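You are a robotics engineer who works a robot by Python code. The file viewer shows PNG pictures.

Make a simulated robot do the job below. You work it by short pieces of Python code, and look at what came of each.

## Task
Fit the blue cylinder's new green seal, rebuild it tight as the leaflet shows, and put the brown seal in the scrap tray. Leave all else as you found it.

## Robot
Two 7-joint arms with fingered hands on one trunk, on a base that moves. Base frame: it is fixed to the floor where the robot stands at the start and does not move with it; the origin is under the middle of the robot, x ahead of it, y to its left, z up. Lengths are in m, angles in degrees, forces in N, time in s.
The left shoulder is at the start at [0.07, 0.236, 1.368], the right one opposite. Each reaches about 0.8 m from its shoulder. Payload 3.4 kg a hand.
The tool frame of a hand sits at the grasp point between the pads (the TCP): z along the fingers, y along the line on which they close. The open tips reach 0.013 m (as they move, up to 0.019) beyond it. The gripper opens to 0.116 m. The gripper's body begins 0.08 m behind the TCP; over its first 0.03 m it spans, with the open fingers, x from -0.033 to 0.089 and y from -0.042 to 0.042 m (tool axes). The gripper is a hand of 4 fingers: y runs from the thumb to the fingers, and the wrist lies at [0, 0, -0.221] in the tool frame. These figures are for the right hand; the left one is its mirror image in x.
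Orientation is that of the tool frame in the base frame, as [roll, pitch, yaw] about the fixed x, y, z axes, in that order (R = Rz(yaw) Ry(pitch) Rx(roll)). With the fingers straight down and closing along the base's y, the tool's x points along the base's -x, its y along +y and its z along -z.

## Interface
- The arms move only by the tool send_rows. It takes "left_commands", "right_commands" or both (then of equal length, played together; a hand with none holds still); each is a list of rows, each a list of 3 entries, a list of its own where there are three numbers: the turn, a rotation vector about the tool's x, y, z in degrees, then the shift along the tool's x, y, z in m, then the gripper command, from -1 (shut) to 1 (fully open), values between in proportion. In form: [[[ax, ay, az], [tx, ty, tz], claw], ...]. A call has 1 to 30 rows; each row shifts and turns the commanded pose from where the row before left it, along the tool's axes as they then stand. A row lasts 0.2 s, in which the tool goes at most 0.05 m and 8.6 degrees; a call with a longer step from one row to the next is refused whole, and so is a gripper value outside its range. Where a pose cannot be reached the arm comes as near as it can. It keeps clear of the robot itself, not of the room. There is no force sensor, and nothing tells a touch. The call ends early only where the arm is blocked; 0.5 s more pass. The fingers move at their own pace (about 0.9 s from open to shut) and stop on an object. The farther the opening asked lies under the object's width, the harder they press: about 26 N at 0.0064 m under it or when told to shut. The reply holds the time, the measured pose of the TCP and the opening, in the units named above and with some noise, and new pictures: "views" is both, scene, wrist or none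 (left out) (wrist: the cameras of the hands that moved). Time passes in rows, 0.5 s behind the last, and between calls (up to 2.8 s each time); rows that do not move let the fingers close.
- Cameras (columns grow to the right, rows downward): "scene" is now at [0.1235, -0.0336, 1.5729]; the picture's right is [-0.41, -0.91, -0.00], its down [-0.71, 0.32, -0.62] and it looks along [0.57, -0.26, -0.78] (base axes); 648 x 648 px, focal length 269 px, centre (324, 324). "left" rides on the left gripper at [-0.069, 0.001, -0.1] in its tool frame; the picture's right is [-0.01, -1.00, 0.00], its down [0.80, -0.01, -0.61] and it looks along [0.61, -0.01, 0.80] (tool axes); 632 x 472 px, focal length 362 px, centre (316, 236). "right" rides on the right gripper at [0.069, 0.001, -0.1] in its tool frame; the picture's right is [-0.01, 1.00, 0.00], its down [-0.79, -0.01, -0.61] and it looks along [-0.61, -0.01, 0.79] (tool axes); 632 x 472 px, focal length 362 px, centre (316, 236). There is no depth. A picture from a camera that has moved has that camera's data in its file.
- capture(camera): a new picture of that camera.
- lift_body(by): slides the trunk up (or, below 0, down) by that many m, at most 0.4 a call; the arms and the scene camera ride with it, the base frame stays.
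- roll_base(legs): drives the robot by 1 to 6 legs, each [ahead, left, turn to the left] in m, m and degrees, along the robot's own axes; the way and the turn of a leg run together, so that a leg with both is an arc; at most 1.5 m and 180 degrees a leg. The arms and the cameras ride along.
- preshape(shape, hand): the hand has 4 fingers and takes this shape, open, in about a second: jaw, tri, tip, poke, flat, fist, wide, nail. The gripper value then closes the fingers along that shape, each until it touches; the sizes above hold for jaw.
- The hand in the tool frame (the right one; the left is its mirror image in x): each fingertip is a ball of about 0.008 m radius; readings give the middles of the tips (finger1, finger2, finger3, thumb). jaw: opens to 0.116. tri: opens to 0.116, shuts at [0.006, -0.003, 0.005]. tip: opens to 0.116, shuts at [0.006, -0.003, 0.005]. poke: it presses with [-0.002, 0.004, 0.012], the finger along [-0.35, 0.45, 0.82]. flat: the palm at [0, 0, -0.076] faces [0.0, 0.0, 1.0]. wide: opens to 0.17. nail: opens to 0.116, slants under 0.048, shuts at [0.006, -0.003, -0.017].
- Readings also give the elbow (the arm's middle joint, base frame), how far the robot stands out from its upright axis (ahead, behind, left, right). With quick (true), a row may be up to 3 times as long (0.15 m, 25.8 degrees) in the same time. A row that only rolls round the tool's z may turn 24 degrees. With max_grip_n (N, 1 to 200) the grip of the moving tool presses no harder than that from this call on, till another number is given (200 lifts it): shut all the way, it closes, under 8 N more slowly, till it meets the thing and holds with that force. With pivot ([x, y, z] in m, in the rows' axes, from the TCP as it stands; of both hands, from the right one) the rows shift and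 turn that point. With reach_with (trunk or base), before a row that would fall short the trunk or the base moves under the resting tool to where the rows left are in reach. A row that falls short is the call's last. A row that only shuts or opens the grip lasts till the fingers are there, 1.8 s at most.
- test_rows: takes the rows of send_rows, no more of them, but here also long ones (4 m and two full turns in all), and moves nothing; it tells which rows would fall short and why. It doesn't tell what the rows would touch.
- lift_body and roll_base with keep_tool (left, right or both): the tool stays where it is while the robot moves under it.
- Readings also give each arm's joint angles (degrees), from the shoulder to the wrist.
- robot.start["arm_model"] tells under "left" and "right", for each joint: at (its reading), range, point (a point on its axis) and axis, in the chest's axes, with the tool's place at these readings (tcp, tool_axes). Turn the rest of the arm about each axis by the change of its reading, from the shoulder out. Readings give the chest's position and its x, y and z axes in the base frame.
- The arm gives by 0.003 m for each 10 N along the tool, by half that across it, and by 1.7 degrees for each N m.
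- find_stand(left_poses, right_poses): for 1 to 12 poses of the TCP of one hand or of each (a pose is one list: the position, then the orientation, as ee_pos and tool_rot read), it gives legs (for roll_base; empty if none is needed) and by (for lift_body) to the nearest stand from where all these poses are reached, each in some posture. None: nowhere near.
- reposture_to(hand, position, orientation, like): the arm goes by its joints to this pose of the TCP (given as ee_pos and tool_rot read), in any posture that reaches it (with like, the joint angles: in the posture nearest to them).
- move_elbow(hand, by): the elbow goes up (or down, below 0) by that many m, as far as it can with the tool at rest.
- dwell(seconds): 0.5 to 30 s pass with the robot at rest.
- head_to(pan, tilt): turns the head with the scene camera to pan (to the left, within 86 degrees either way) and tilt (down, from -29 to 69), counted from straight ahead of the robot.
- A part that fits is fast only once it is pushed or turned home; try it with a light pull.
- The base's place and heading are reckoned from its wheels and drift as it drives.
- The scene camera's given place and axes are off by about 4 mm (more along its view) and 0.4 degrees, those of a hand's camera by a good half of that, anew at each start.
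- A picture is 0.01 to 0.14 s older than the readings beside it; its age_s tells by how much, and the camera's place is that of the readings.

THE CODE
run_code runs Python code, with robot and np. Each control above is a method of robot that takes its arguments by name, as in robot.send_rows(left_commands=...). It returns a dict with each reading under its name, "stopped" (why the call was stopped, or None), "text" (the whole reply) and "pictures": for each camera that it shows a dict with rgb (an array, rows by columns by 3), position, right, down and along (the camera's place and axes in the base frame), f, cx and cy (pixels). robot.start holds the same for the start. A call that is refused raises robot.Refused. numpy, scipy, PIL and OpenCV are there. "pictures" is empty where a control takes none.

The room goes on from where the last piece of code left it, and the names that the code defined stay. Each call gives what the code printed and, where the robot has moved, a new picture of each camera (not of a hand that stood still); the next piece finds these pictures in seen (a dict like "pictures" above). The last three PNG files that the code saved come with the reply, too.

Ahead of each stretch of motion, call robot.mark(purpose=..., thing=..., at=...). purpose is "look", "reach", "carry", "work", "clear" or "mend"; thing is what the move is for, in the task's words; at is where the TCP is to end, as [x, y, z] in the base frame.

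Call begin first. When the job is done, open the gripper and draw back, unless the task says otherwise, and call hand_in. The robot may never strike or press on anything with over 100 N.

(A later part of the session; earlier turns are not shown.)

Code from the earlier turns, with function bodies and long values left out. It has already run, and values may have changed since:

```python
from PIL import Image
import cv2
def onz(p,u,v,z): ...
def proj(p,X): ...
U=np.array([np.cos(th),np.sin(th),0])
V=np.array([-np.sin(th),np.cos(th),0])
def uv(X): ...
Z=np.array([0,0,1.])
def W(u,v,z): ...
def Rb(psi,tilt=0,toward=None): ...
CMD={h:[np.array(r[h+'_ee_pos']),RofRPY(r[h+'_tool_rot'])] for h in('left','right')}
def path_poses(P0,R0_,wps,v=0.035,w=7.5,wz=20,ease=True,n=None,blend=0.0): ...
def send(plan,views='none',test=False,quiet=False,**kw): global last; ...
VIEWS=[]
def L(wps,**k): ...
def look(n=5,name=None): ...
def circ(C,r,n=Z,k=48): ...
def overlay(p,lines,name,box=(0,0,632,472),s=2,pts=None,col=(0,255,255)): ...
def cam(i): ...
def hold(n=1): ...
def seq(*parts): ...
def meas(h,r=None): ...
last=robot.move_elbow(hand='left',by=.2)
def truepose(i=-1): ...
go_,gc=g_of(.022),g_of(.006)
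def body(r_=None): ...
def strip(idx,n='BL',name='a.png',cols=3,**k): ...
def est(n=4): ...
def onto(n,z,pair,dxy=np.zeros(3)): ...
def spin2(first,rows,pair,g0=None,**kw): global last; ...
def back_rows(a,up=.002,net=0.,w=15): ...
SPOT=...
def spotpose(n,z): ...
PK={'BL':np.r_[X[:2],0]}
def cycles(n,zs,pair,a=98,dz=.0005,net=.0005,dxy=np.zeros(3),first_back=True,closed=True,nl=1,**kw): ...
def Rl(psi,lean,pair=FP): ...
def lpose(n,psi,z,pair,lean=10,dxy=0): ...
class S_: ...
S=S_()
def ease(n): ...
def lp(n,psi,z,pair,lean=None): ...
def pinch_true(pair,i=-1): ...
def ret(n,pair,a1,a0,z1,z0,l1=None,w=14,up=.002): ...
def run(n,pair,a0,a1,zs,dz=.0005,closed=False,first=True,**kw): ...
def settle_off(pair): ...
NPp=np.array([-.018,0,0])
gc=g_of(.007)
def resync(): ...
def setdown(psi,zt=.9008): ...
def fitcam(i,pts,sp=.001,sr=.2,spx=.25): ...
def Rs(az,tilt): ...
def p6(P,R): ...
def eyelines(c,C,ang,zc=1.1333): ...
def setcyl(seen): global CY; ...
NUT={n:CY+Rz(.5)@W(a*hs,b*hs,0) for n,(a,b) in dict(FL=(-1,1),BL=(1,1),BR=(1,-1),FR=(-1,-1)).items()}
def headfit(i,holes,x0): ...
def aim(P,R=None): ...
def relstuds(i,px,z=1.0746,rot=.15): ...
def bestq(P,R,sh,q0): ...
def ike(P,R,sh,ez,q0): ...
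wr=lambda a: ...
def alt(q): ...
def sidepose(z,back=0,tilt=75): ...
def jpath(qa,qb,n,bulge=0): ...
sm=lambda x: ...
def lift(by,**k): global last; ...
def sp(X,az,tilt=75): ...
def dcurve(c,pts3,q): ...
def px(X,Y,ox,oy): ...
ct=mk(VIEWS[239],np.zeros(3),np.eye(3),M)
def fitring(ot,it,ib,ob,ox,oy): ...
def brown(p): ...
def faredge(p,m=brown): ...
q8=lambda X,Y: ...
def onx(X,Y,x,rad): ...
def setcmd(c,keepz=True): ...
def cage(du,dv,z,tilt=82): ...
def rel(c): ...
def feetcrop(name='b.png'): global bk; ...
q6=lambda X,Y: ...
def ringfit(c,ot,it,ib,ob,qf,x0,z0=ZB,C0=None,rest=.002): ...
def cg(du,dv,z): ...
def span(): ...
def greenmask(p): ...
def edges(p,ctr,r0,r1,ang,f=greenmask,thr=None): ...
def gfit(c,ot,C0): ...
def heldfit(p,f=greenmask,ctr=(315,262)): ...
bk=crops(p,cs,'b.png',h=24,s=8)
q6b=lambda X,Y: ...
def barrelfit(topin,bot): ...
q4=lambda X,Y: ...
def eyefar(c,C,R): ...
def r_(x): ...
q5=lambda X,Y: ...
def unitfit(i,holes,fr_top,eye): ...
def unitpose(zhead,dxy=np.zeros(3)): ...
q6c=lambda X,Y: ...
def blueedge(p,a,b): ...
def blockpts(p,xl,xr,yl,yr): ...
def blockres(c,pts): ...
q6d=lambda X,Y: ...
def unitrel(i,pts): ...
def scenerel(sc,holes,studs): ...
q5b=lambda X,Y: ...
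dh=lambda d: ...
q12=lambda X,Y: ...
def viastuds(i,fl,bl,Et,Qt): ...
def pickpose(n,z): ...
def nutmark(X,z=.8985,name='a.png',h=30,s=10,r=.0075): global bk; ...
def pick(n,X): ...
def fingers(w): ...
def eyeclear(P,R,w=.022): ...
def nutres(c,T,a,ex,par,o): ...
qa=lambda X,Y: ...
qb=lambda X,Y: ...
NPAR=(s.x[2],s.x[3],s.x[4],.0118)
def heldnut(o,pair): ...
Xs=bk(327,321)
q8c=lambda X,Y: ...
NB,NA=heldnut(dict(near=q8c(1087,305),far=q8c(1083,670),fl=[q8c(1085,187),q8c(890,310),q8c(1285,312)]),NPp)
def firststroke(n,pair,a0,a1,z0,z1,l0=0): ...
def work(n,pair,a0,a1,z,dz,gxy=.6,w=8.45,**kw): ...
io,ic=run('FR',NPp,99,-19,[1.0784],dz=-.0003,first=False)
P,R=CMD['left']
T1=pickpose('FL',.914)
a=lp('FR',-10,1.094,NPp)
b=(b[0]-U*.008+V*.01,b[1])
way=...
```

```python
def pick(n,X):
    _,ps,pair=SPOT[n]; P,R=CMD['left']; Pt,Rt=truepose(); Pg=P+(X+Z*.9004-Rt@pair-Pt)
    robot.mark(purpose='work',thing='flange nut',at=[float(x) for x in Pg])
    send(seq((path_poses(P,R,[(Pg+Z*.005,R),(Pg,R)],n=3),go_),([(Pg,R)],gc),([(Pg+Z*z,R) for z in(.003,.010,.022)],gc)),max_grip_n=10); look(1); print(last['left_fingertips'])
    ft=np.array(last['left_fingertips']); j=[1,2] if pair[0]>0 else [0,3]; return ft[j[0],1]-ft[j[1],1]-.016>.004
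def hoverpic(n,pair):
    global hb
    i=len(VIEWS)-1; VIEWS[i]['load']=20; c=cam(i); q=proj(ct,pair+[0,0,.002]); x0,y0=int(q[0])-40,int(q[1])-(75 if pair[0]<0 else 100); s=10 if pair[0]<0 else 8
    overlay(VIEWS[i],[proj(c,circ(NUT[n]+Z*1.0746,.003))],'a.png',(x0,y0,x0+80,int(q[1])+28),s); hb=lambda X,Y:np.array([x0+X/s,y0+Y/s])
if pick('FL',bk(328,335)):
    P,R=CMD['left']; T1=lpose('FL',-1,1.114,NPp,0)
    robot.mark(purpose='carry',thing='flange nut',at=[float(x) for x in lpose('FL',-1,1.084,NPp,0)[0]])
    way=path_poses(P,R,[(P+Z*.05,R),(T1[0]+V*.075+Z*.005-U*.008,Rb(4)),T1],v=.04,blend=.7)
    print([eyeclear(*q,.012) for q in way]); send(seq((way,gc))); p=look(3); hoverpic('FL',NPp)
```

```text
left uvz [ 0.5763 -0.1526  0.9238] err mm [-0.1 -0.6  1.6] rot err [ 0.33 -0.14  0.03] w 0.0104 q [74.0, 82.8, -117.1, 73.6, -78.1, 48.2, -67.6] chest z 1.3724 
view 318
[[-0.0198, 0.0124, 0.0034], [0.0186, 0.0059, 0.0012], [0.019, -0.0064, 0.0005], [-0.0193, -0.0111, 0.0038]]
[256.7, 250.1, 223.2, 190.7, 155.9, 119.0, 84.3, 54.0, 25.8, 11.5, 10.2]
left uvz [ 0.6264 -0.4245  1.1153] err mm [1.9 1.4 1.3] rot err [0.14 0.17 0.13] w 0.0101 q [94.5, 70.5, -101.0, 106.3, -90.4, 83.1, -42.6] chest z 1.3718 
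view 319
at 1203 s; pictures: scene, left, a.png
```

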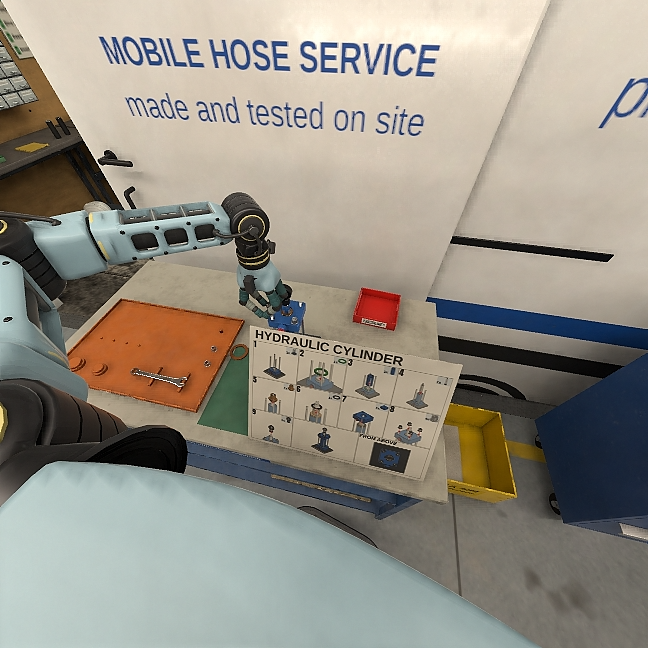

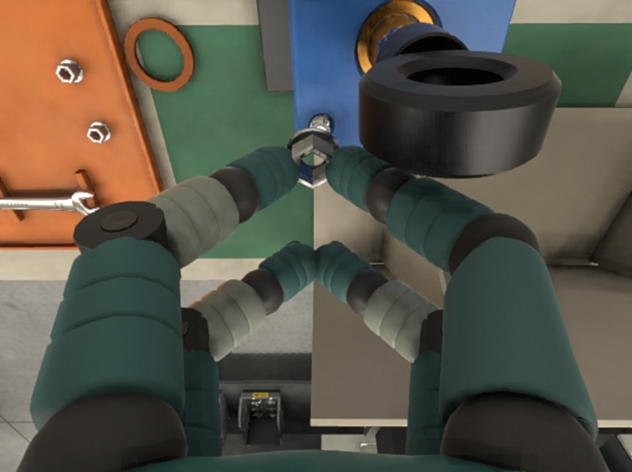

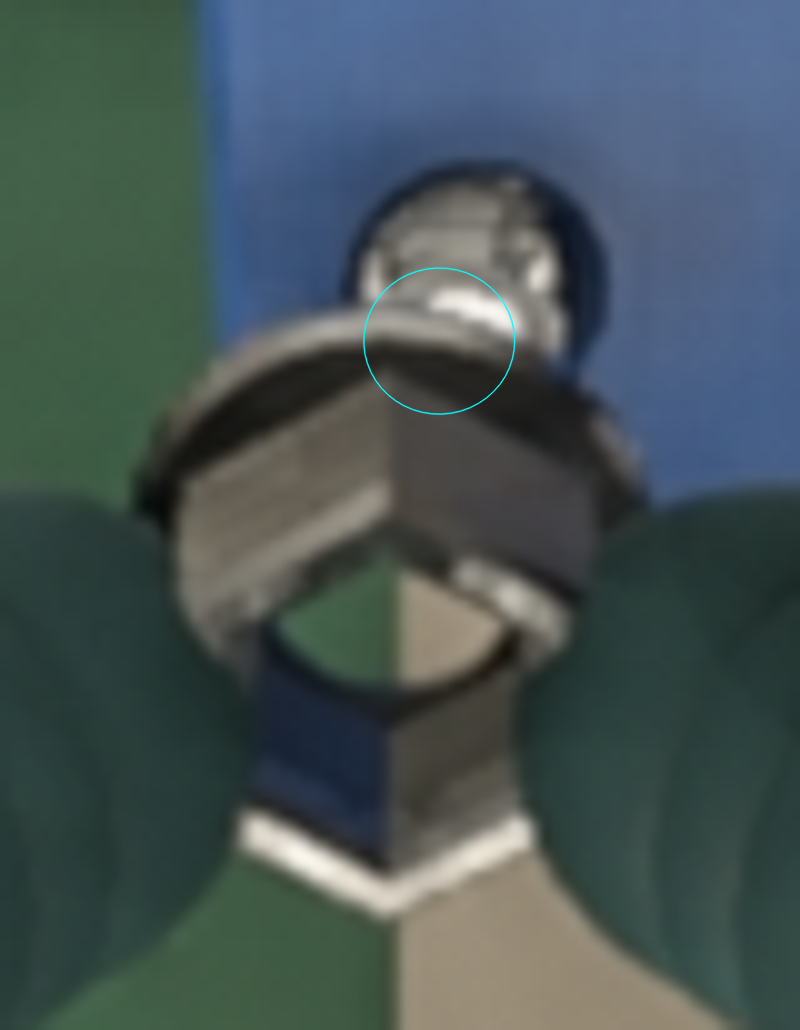

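```python
def hover2(n,pair,tip,o):
    global NB,NA,Xs
    c=cam(len(VIEWS)-1); Xs=onz(c,*hb(*tip),1.0746)*[1,1,0]; print(uv(Xs),uv(NUT[n]))
    NB,NA=heldnut({k:([hb(*q) for q in v] if k=='fl' else hb(*v)) for k,v in o.items()},pair)
    P,R=CMD['left']; d=Xs+Z*1.0782-(c['P']+c['R']@NB); print(uv(d)*1000)
    L([(P+d*[1,1,.5],R),(P+d,R)],n=5); p=look(4); body(); nutmark(Xs,1.0746,r=.003,h=40,s=8)
hover2('FL',NPp,(464,383),dict(near=(390,485),far=(387,920),low=(390,370),fl=[(390,308),(135,490),(645,490)]))
```

```text
[ 0.6407 -0.4272  0.    ] [ 0.6424 -0.4262  0.    ]
nut top [-19.    0.6   3.2] tilt [2.3 0.2] bottom [-18.5   0.7  15.7] [-0.1 -0.3  0.   0.1  0.1  1.1 -0.8 -0.2 -0.1  0.4  0.1]
[ -4.1632  -2.6881 -21.4316]
left uvz [ 0.6217 -0.4275  1.0927] err mm [1.4 1.1 0.1] rot err [0.17 0.27 0.13] w 0.0101 q [92.0, 70.1, -102.1, 106.9, -92.3, 80.1, -41.5] chest z 1.3718 
view 320
1204.5 err [1.4 1.1 0.1] chest [ 0.1164 -0.6521  1.3718] [-0.0331, -0.6636, -24.9] tilt [ 2.7 -0.7]
at 1204 s; pictures: scene, left, a.png
```

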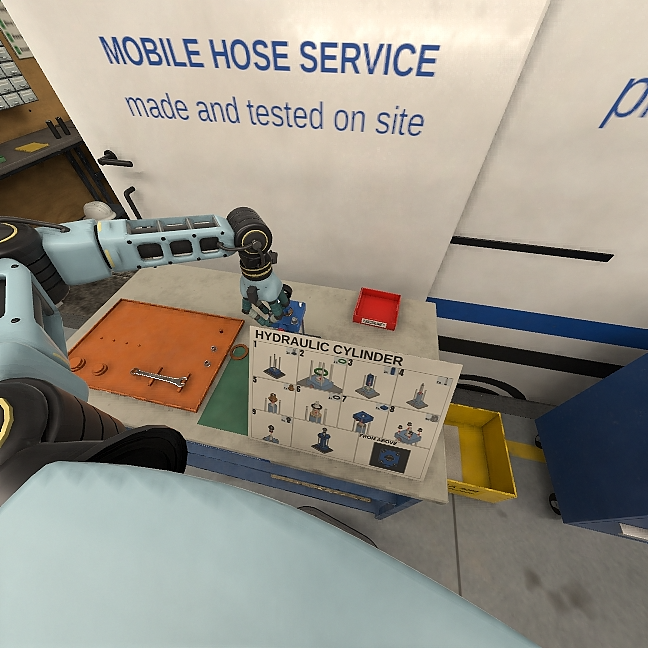

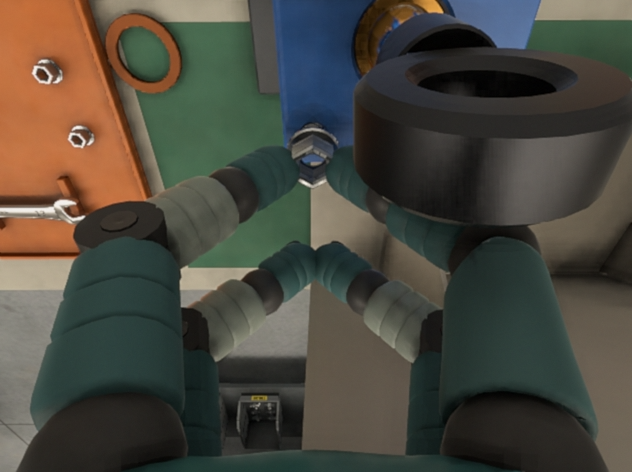

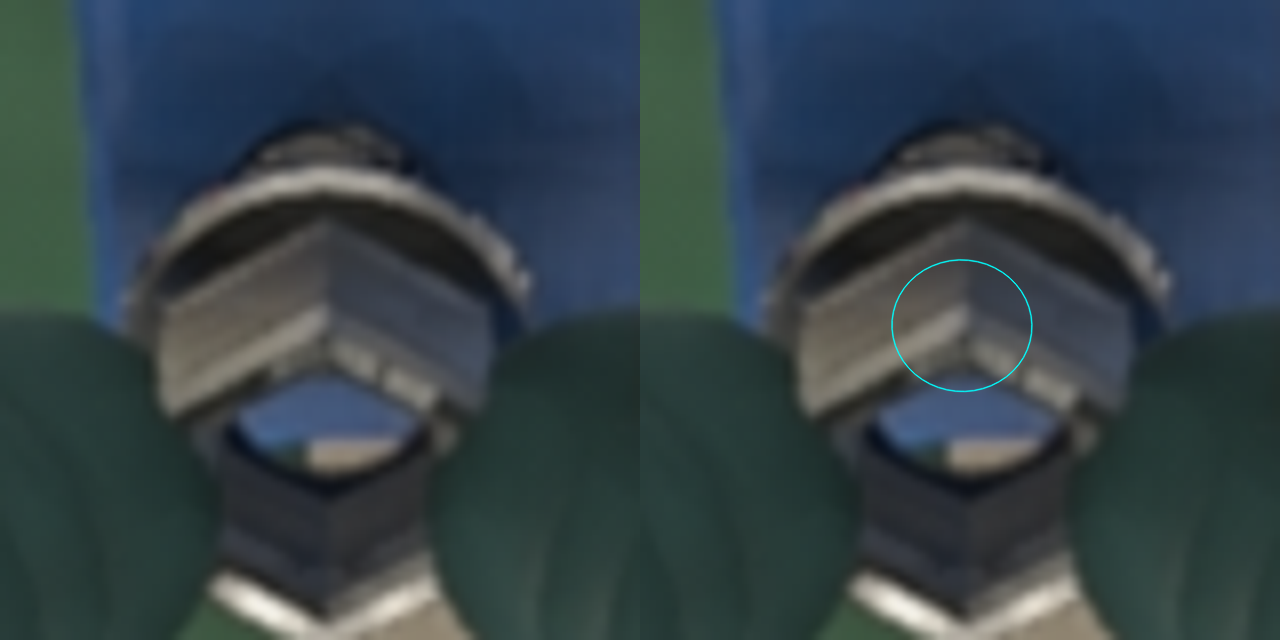

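```python
c=cam(320); Xb=bk(325,133,1.063); dirn=-c['R'][:,0]*[1,1,0]; Xs=Xb-dirn*.004; print(uv(Xs),uv(NUT['FL']))
P,R=CMD['left']; d=Xs+Z*1.0772-(c['P']+c['R']@NB); print(uv(d)*1000)
L([(P+d,R)],n=2); p=look(4); body(); nutmark(Xs,1.0746,r=.003,h=40,s=8)
```

```text
[ 0.6408 -0.4272  0.    ] [ 0.6424 -0.4262  0.    ]
[0.7326 0.2775 0.256 ]
left uvz [ 0.6216 -0.4275  1.0927] err mm [ 0.6  0.8 -0.1] rot err [0.17 0.27 0.13] w 0.0101 q [92.0, 70.2, -102.1, 106.9, -92.3, 80.1, -41.5] chest z 1.3718 
view 321
1204.9 err [ 0.6  0.8 -0.1] chest [ 0.1162 -0.6521  1.3718] [-0.0331, -0.6636, -24.9] tilt [ 2.6 -0.7]
at 1205 s; pictures: scene, a.png
```

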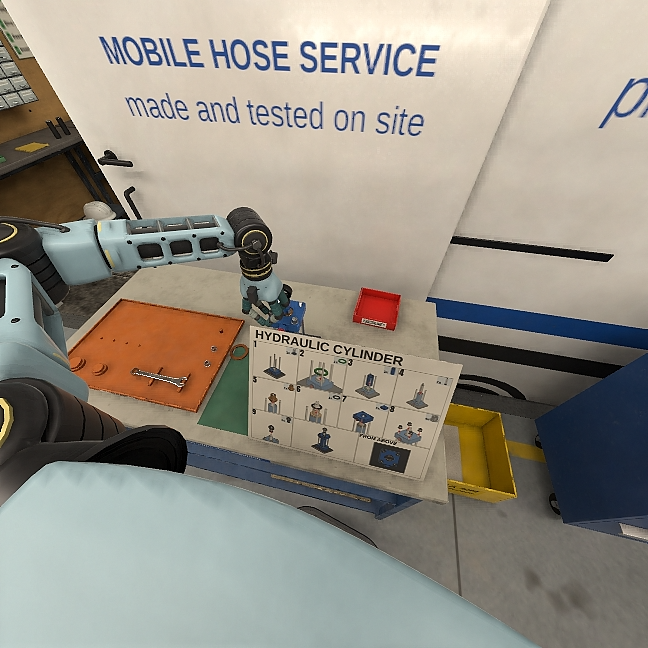

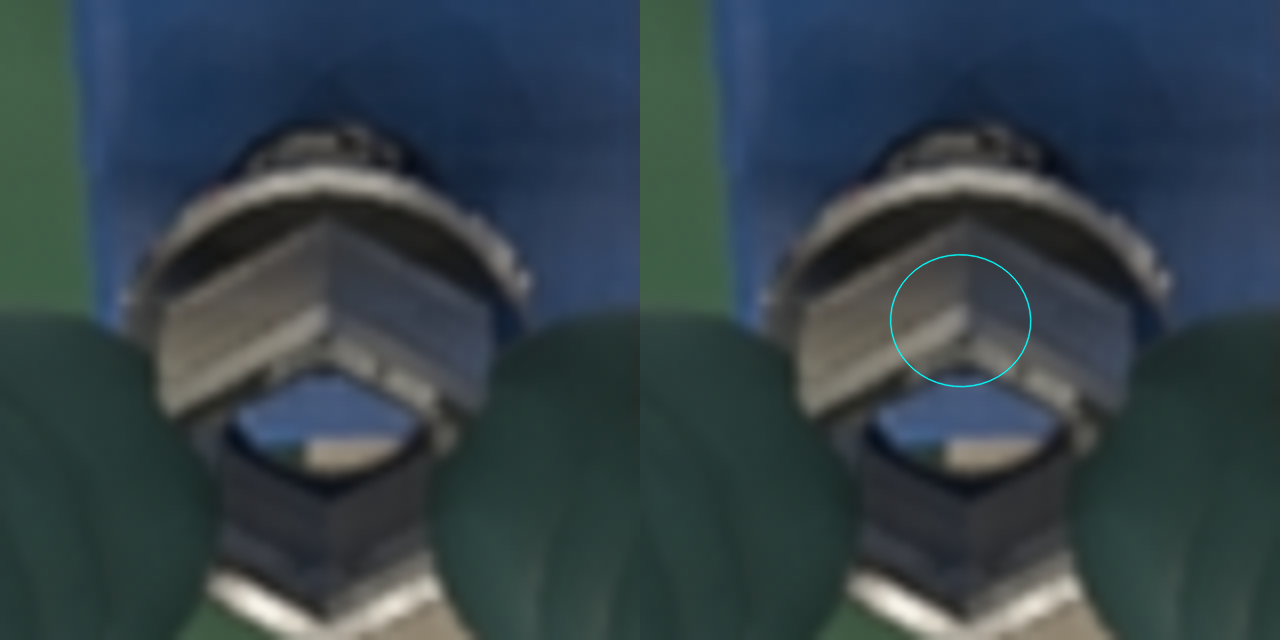

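```python
import inspect, linecache
p=look(5)
Image.fromarray(np.hstack([overlay(VIEWS[k],[],None,(269,90,359,210),6) for k in(293,294,len(VIEWS)-1)])).save('a.png')
Image.fromarray(p['rgb']).resize((1264,944),Image.LANCZOS).save('b.png')
VIEWS[-1]['load']=20; c=cam(len(VIEWS)-1); print(uv(c['P']),uv(c['P']+c['R']@NB),uv(Xs),uv(NUT['FL']),uv(NUT['FR']),uv(CMD['left'][0]),uv(meas('left')[0]))
```

```text
view 322
[ 0.6216 -0.428   1.0927] [ 0.64   -0.4275  1.0769] [ 0.6408 -0.4272  0.    ] [ 0.6424 -0.4262  0.    ] [ 0.6425 -0.4846  0.    ] [ 0.621  -0.4283  1.0928] [ 0.6216 -0.4275  1.0927]
at 1205 s; pictures: a.png, b.png
```

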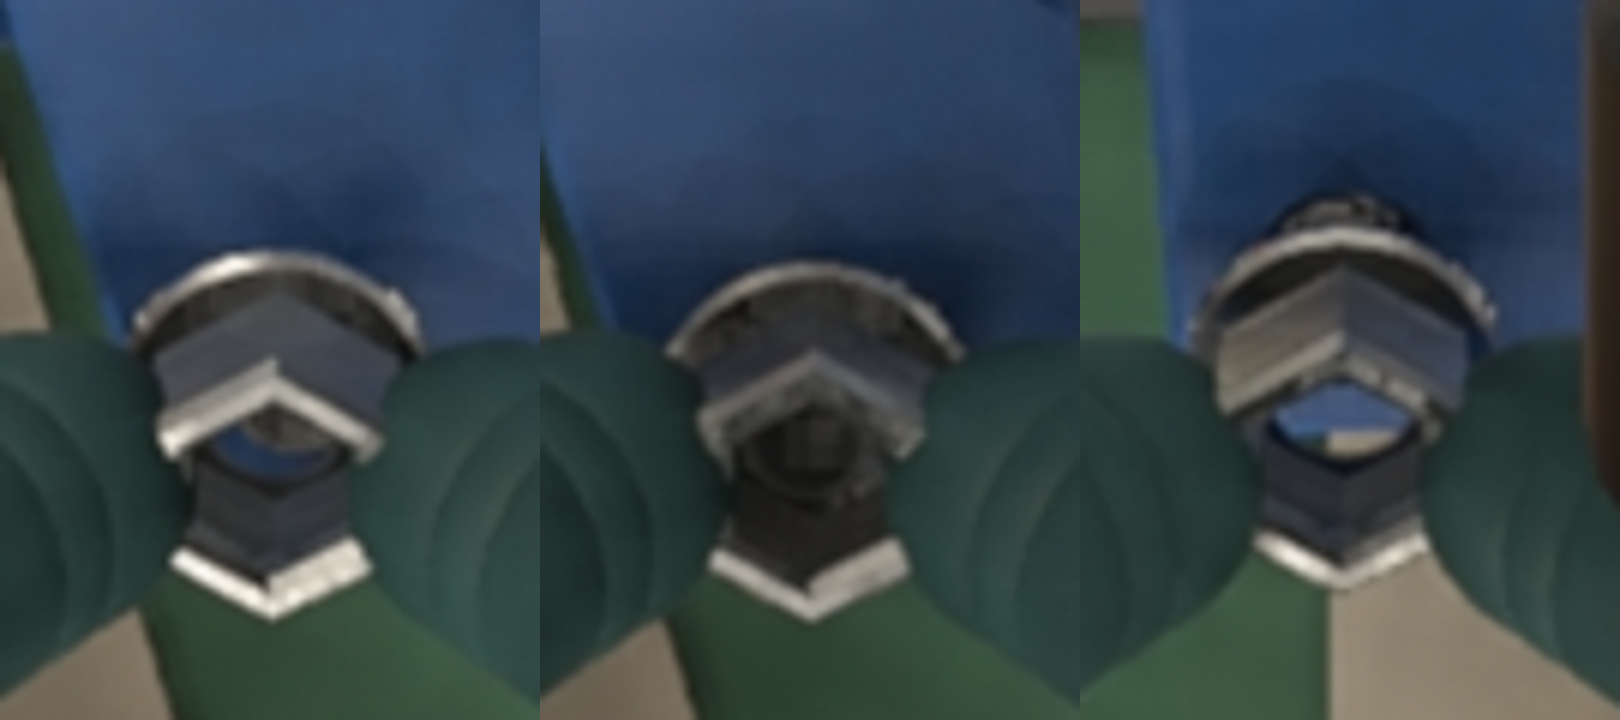

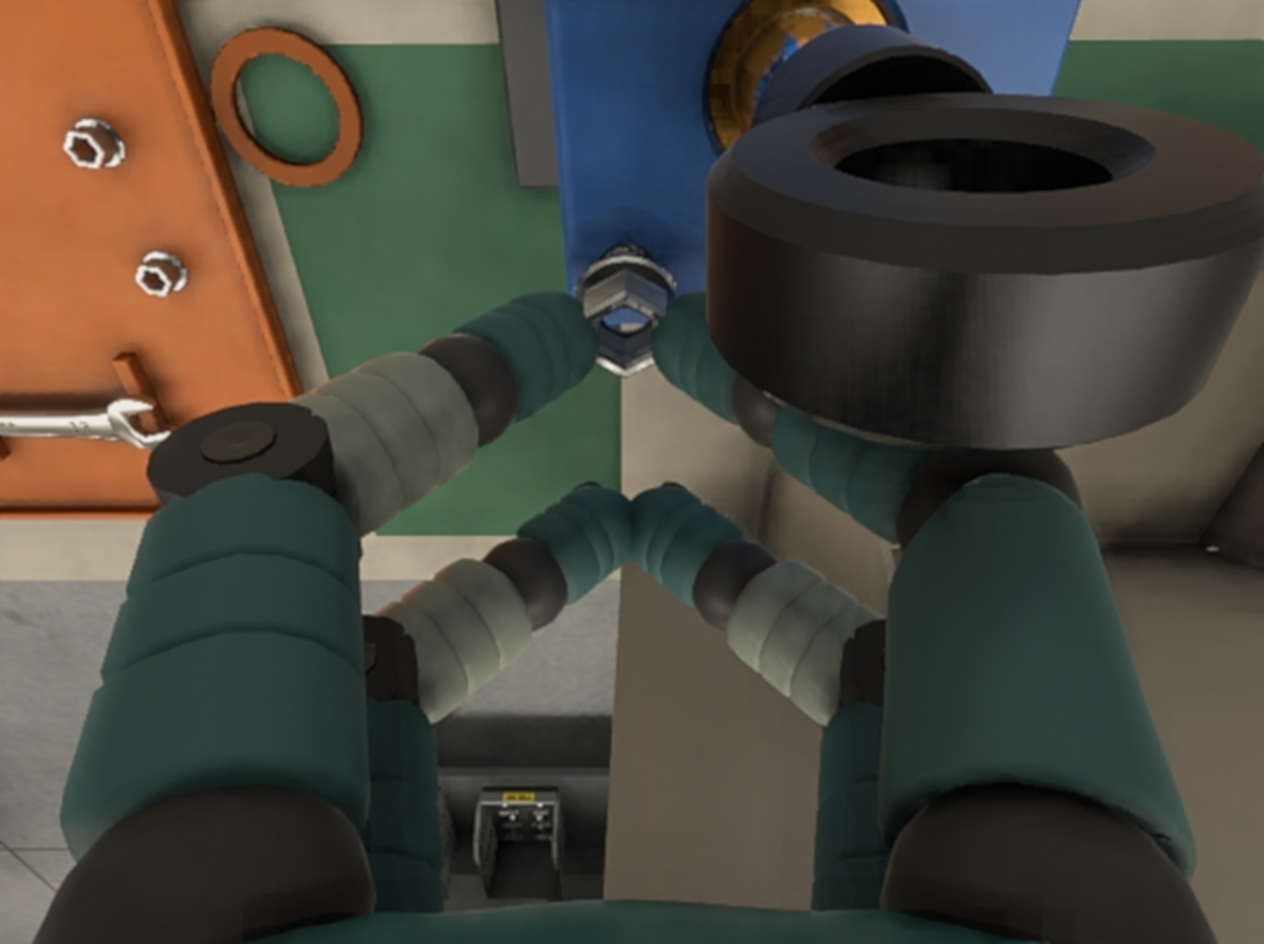

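```python
qq=lambda X,Y:np.array([269+(X-1080)/6,90+Y/6])
for nm,X,Y,z in(('foot far',1347,194,1.063),('foot L',1272,232,1.063),('foot R',1418,232,1.063),('front edge',1340,431,1.063)):
    print(nm,uv(onz(c,*qq(X,Y),z)).round(4))
for i in(319,320):
    VIEWS[i]['load']=20
ims=[]
for i in (319,320,322):
    cc=cam(i); q=proj(cc,NUT['FL']+Z*1.066); ims.append(overlay(VIEWS[i],[proj(cc,circ(NUT['FL']+Z*1.063,.004)),proj(cc,circ(NUT['FL']+Z*1.0746,.003))],None,(int(q[0])-35,int(q[1])-35,int(q[0])+35,int(q[1])+65),7))
Image.fromarray(np.hstack(ims)).save('a.png')
```

```text
foot far [ 0.6452 -0.4276  1.063 ]
foot L [ 0.6429 -0.4231  1.063 ]
foot R [ 0.6429 -0.4319  1.063 ]
front edge [ 0.6297 -0.427   1.063 ]
at 1205 s; pictures: a.png
```

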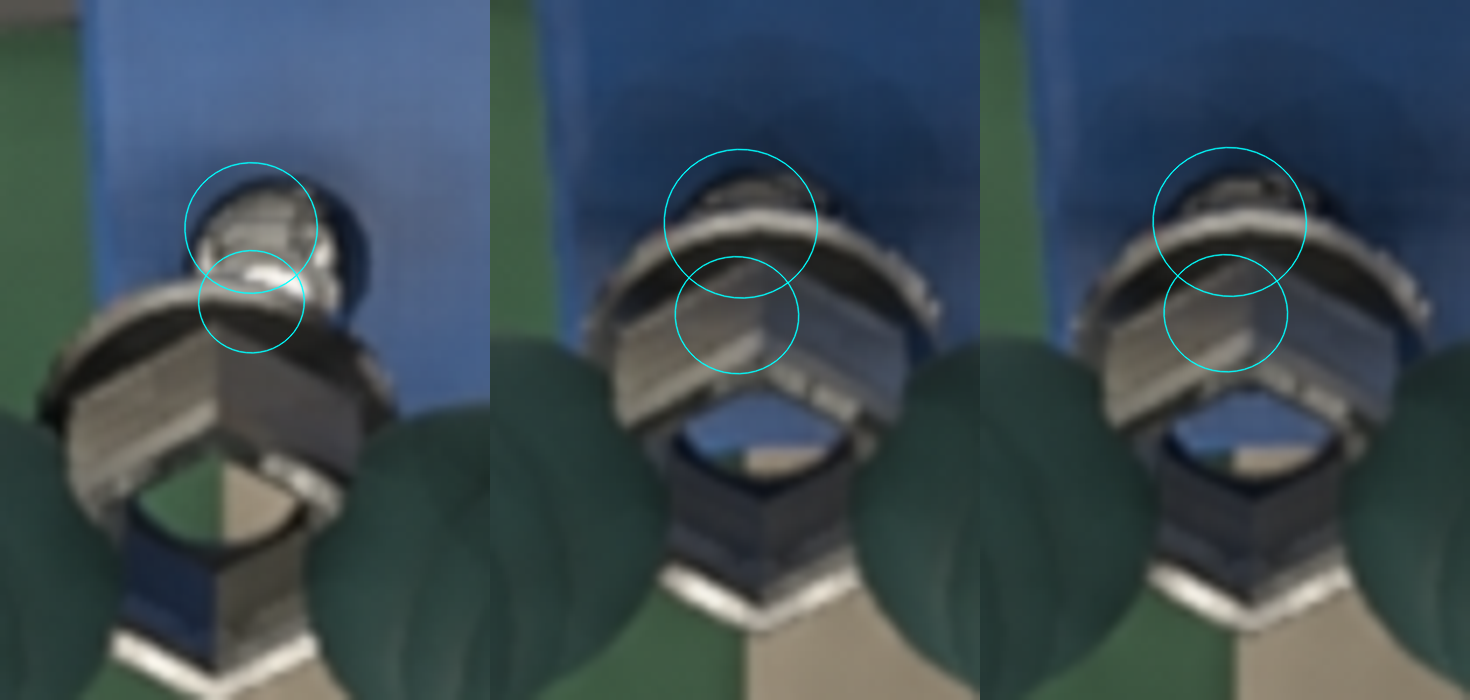

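```python
ims=[]
for i,n in ((292,'FR'),(319,'FL'),(319,'BL'),(316,'FL')):
    VIEWS[i]['load']=20; cc=cam(i); q=proj(cc,NUT[n]+Z*1.068); print(i,n,q.round(1),uv(cc['P']).round(4))
    if 25<q[0]<600 and 25<q[1]<440: ims.append(overlay(VIEWS[i],[],None,(int(q[0])-22,int(q[1])-25,int(q[0])+22,int(q[1])+25),12))
Image.fromarray(np.hstack(ims)).save('a.png'); print(NPAR)
Image.fromarray(VIEWS[319]['rgb']).resize((1264,944),Image.LANCZOS).save('b.png')
```

```text
292 FR [307.3 118.5] [ 0.6411 -0.5035  1.1154]
319 FL [317.9 125.1] [ 0.6265 -0.425   1.1154]
319 BL [313.6 -55.4] [ 0.6265 -0.425   1.1154]
316 FL [161.2 223.1] [ 0.6277 -0.4784  1.0737]
(np.float64(0.00735748392129888), np.float64(0.008656966627294826), np.float64(0.008926664236587474), 0.0118)
at 1205 s; pictures: a.png, b.png
```

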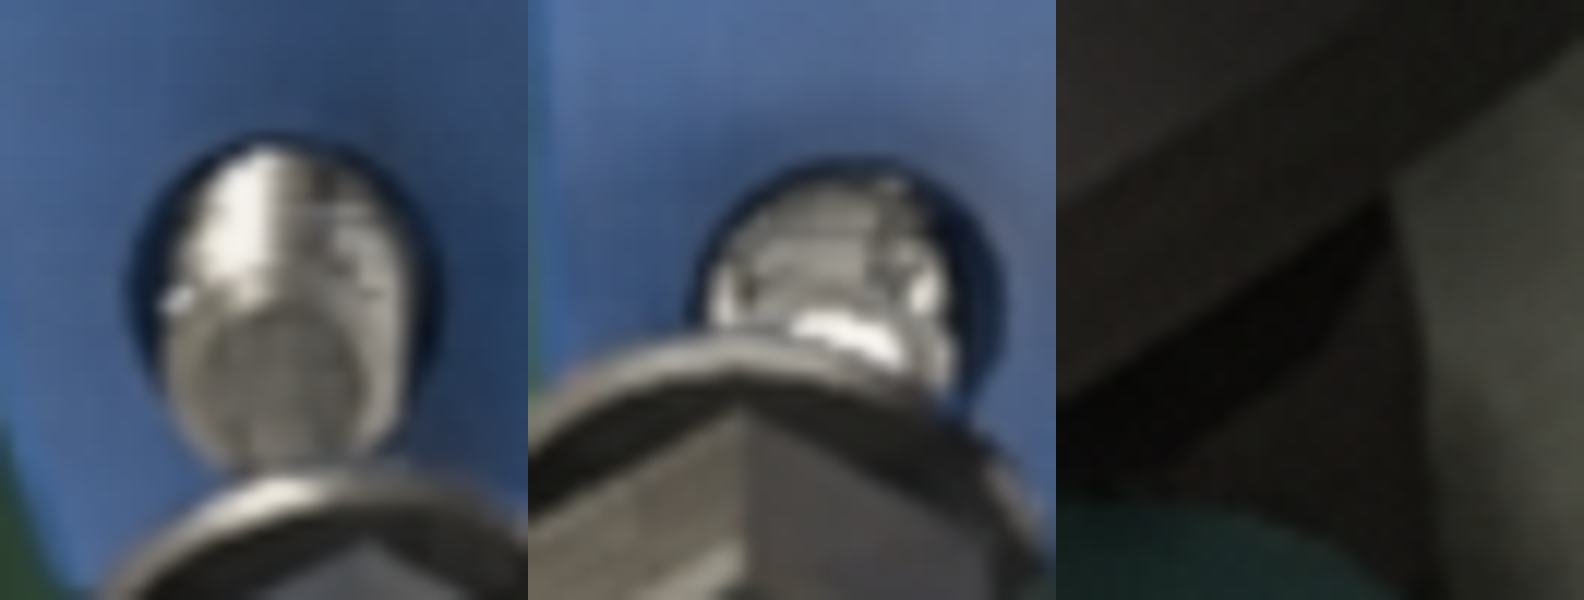

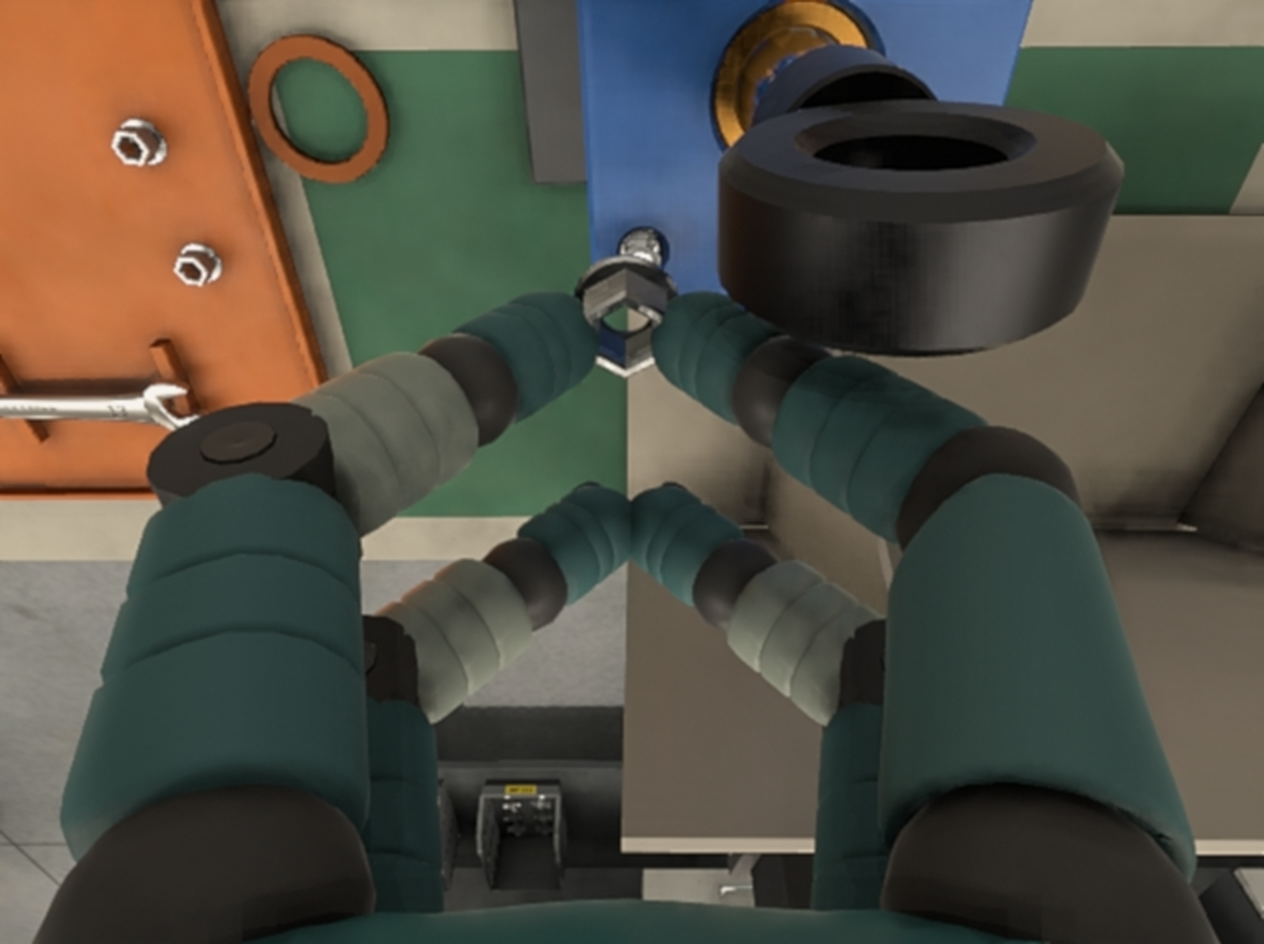

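```python
c=cam(322); Xs=W(.6410,-.4274,0); P,R=CMD['left']; d=Xs+Z*1.0690-(c['P']+c['R']@NB); print(uv(d)*1000)
robot.mark(purpose='carry',thing='flange nut',at=[float(x) for x in P+d])
send(seq(([(P+d*[1,1,.1],R),(P+d*[1,1,.35],R),(P+d*[1,1,.68],R),(P+d,R)],gc)),quiet=True); body(); look(3); print(uv(truepose()[0]+truepose()[1]@NB),last['left_fingertips'])
Image.fromarray(np.hstack([overlay(VIEWS[k],[],None,(269,100,359,210),7) for k in(322,len(VIEWS)-1)])).save('a.png')
```

```text
[ 0.9929  0.1404 -7.9292]
1206.1 err [1.8 0.5 2.3] chest [ 0.1159 -0.6519  1.3718] [-0.0331, -0.6636, -24.9] tilt [ 2.5 -0.5]
view 323
[ 0.6423 -0.4276  1.0709] [[-0.0198, 0.0124, 0.0034], [0.0186, 0.0059, 0.0012], [0.019, -0.0064, 0.0005], [-0.0193, -0.0111, 0.0038]]
at 1206 s; pictures: scene, left, a.png
```

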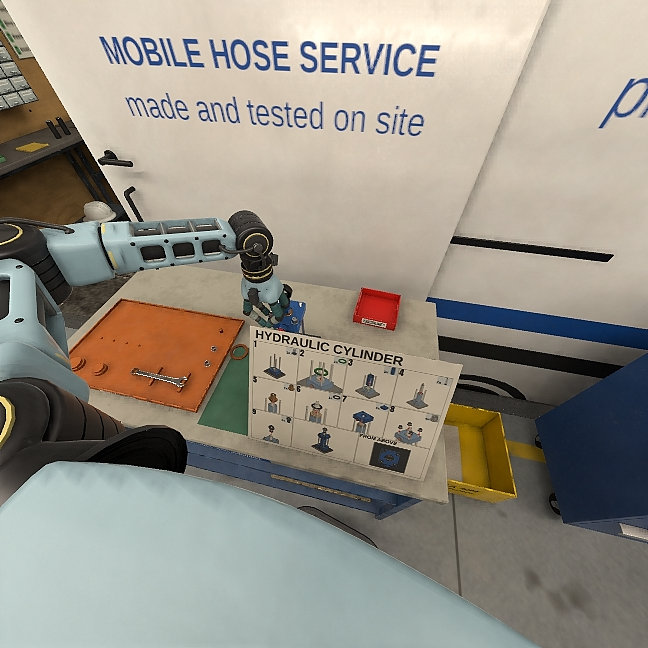

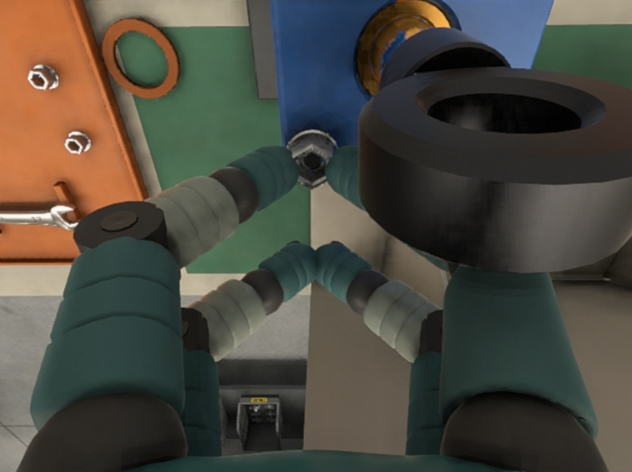

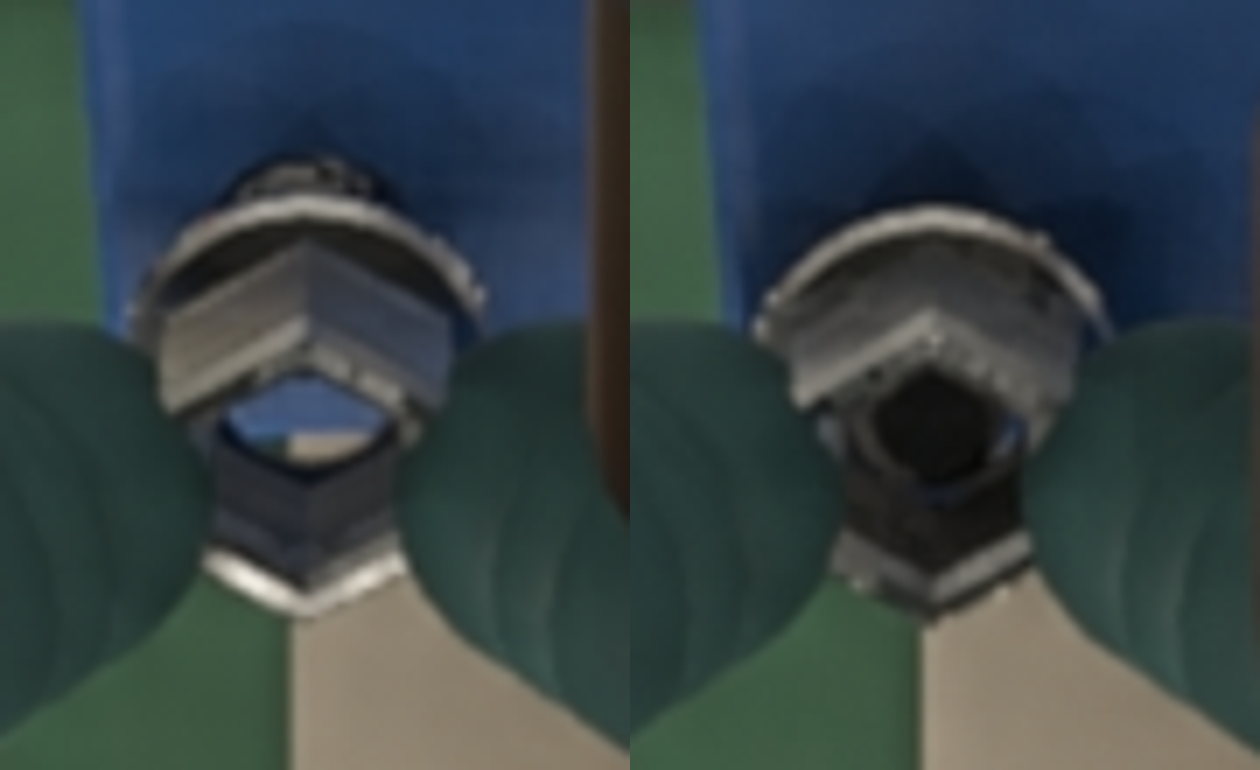

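```python
VIEWS[323]['load']=20; c=cam(323); Xs2=onz(c,269+305/7,100+425/7,1.0746); print(uv(Xs2),uv(c['P']),uv(c['P']+c['R']@(NPp+[0,0,.005])))
N0=NUT['FL'].copy(); NUT['FL']=Xs2*[1,1,0]; Pc,Rc=CMD['left']; S.off=Pc+Rc@(NPp+[0,0,.005])-(c['P']+c['R']@(NPp+[0,0,.005])); print(uv(S.off)*1000)
S.off=S.off*.6
firststroke('FL',NPp,-1,-100,1.0852,1.0832); NUT['FL']=(N0+2*NUT['FL'])/3
overlay(VIEWS[-1],[],'a.png',(269,100,359,210),7)
```

```text
[ 0.6409 -0.4274  1.0746] [ 0.6238 -0.4279  1.0867] [ 0.6418 -0.4282  1.0817]
[-1.8461 -0.3103 -1.7822]
1210.2 err [ 1.9  2.2 -0.2] chest [ 0.119  -0.6514  1.3748] [-0.0331, -0.6636, -24.9] tilt [ 2.9 -0.1]
view 324
[ 0.6415 -0.426   1.0822] [[-0.019, 0.0116, 0.0043], [0.0186, 0.0059, 0.0012], [0.019, -0.0064, 0.0005], [-0.0193, -0.0111, 0.0038]]
at 1210 s; pictures: scene, left, a.png
```

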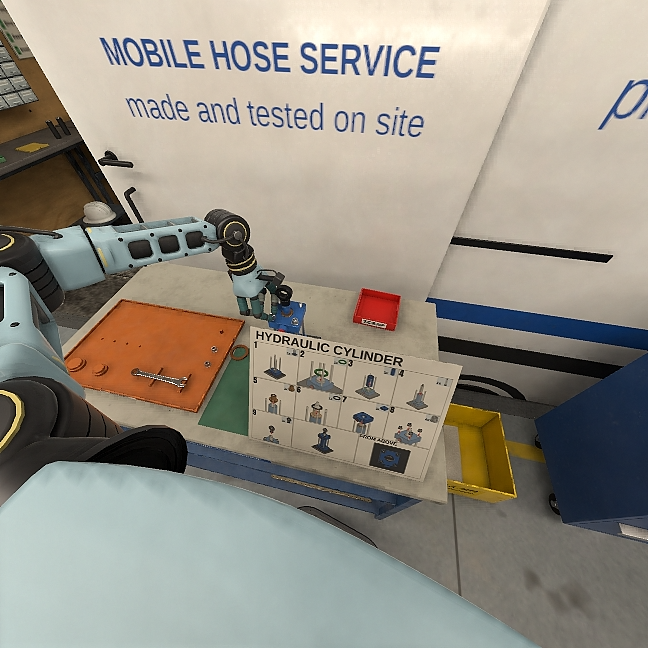

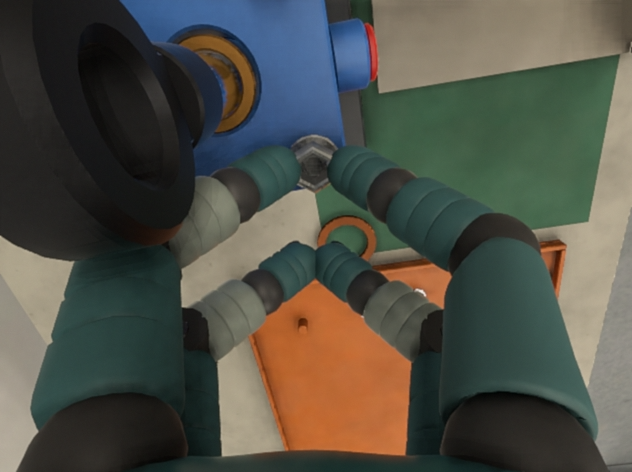

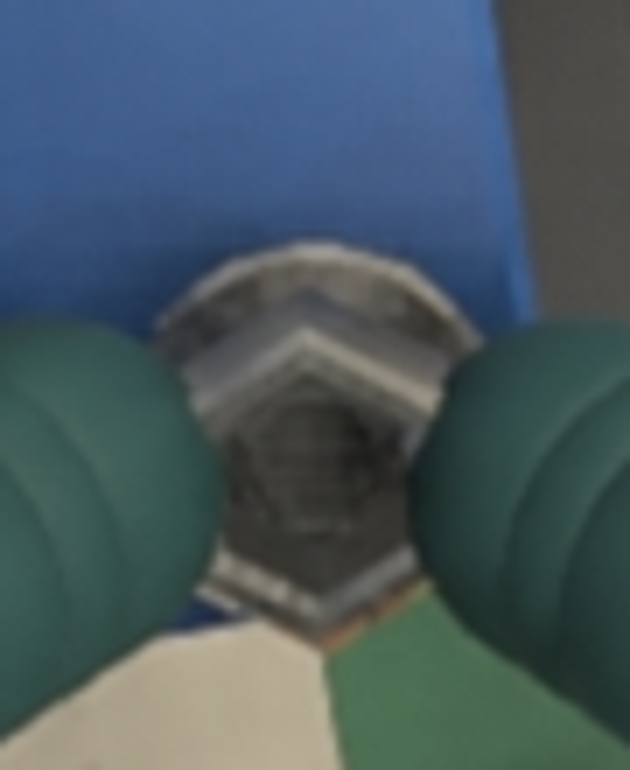

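```python
robot.mark(purpose='work',thing='flange nut',at=[float(x) for x in lp('FL',-100,1.080,NPp)[0]])
io,ic=run('FL',NPp,20,-100,[1.0824-.0004*k for k in range(6)],first=False,dz=-.0005); strip(io+ic,'FL',h=32,z=1.078,cols=4,s=6); print([uv(pinch_true(NPp,i)).round(4).tolist() for i in io+ic])
```

```text
view 325
  t 1218.2 off [-1.6 -0.5 -1.6] end [  -0.1    0.2 1081.1] gap 7.8 mid 0.6 tilt [ 2.4 -0.3]
view 326
  t 1226.1 off [-1.9  0.2 -1.1] end [   1.4   -0.5 1080.7] gap 7.4 mid 0.2 tilt [ 3.2 -0.2]
view 327
  t 1234.1 off [-2.   0.1 -0.1] end [   0.4    0.1 1080.1] gap 6.3 mid 1.4 tilt [ 3.1 -0.4]
view 328
  t 1242.2 off [-1.8  0.7  0.4] end [   0.3   -0.2 1080.2] gap 5.0 mid 1.0 tilt [ 2.7 -0.4]
view 329
  t 1250.1 off [-1.6  1.3  0.9] end [   1.4    1.  1079.6] gap 6.0 mid -0.1 tilt [ 3.1 -0.6]
view 330
  t 1258.0 off [-1.8  0.7  1. ] end [   0.4   -0.4 1079.3] gap 7.6 mid 0.4 tilt [ 3.4 -0.2]
view 331
[[0.6423, -0.4265, 1.084], [0.642, -0.4281, 1.082], [0.6416, -0.427, 1.0808], [0.641, -0.4279, 1.0812], [0.6411, -0.428, 1.0808], [0.6418, -0.426, 1.081], [0.6411, -0.4273, 1.0794]]
at 1258 s; pictures: scene, left, a.png
```

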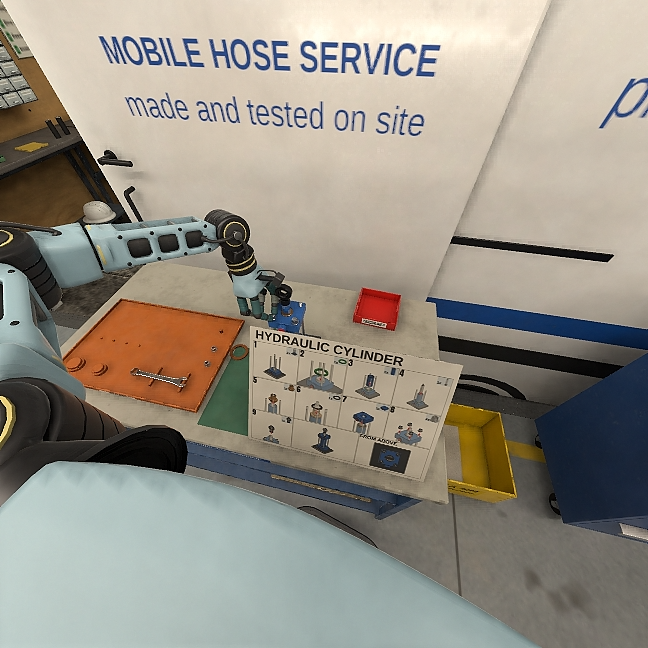

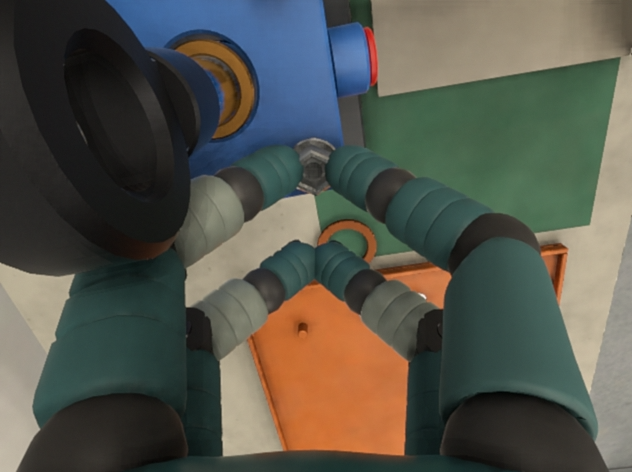

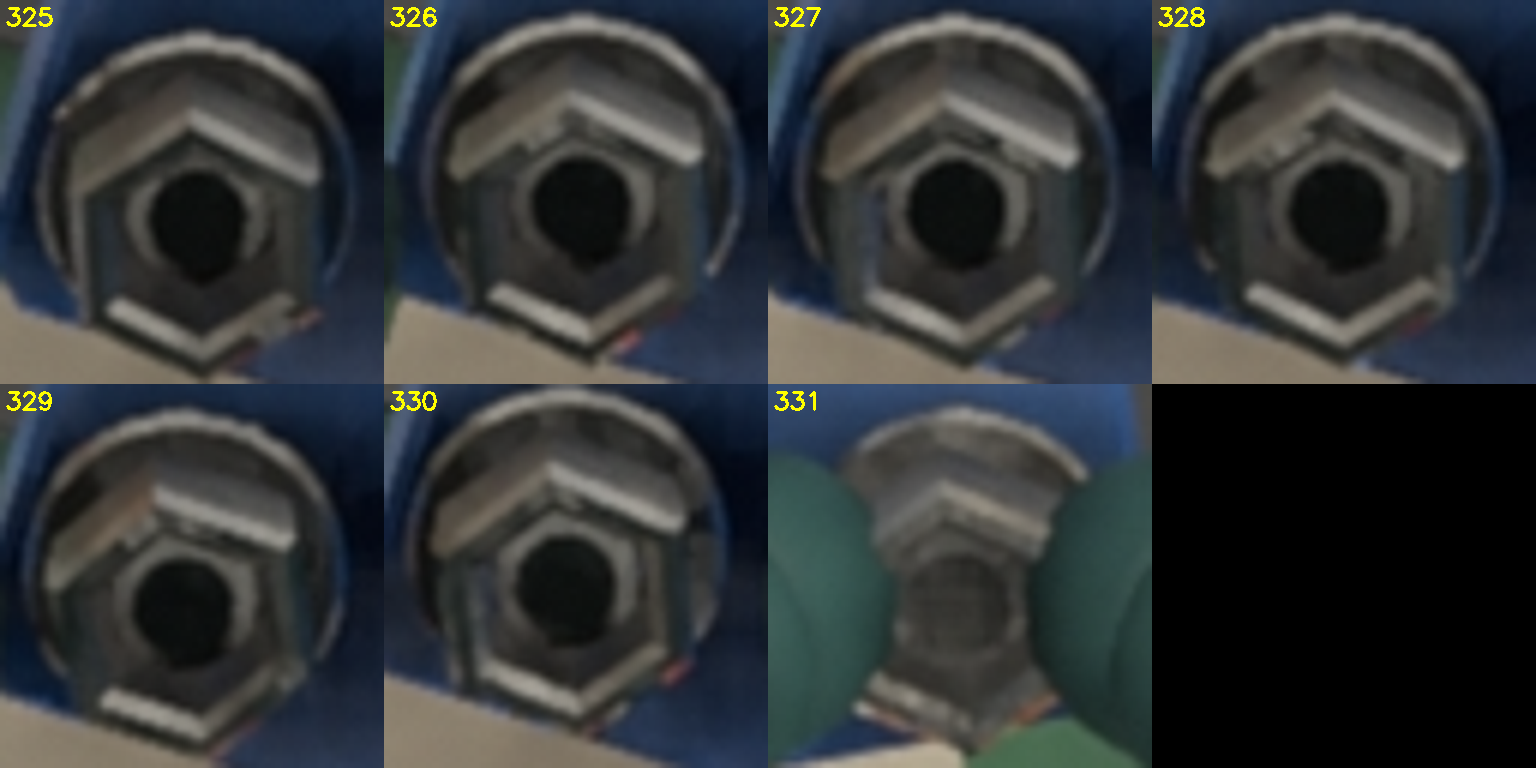

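```python
def axisview(i,n,pair):
    VIEWS[i]['load']=20; c=cam(i); q=proj(c,NUT[n]+Z*1.078)
    im=overlay(VIEWS[i],[],None,(q[0]-32,q[1]-40,q[0]+32,q[1]+28),6).copy(); cv2.putText(im,str(i),(5,25),cv2.FONT_HERSHEY_SIMPLEX,.8,(255,255,0),2); return im[:400,:380]
Image.fromarray(np.vstack([np.hstack([axisview(i,'FR',NPp) for i in(296,300,305,309)]),np.hstack([axisview(i,'FL',NPp) for i in(325,327,329,330)])])).save('a.png')
```

```text
at 1258 s; pictures: a.png
```

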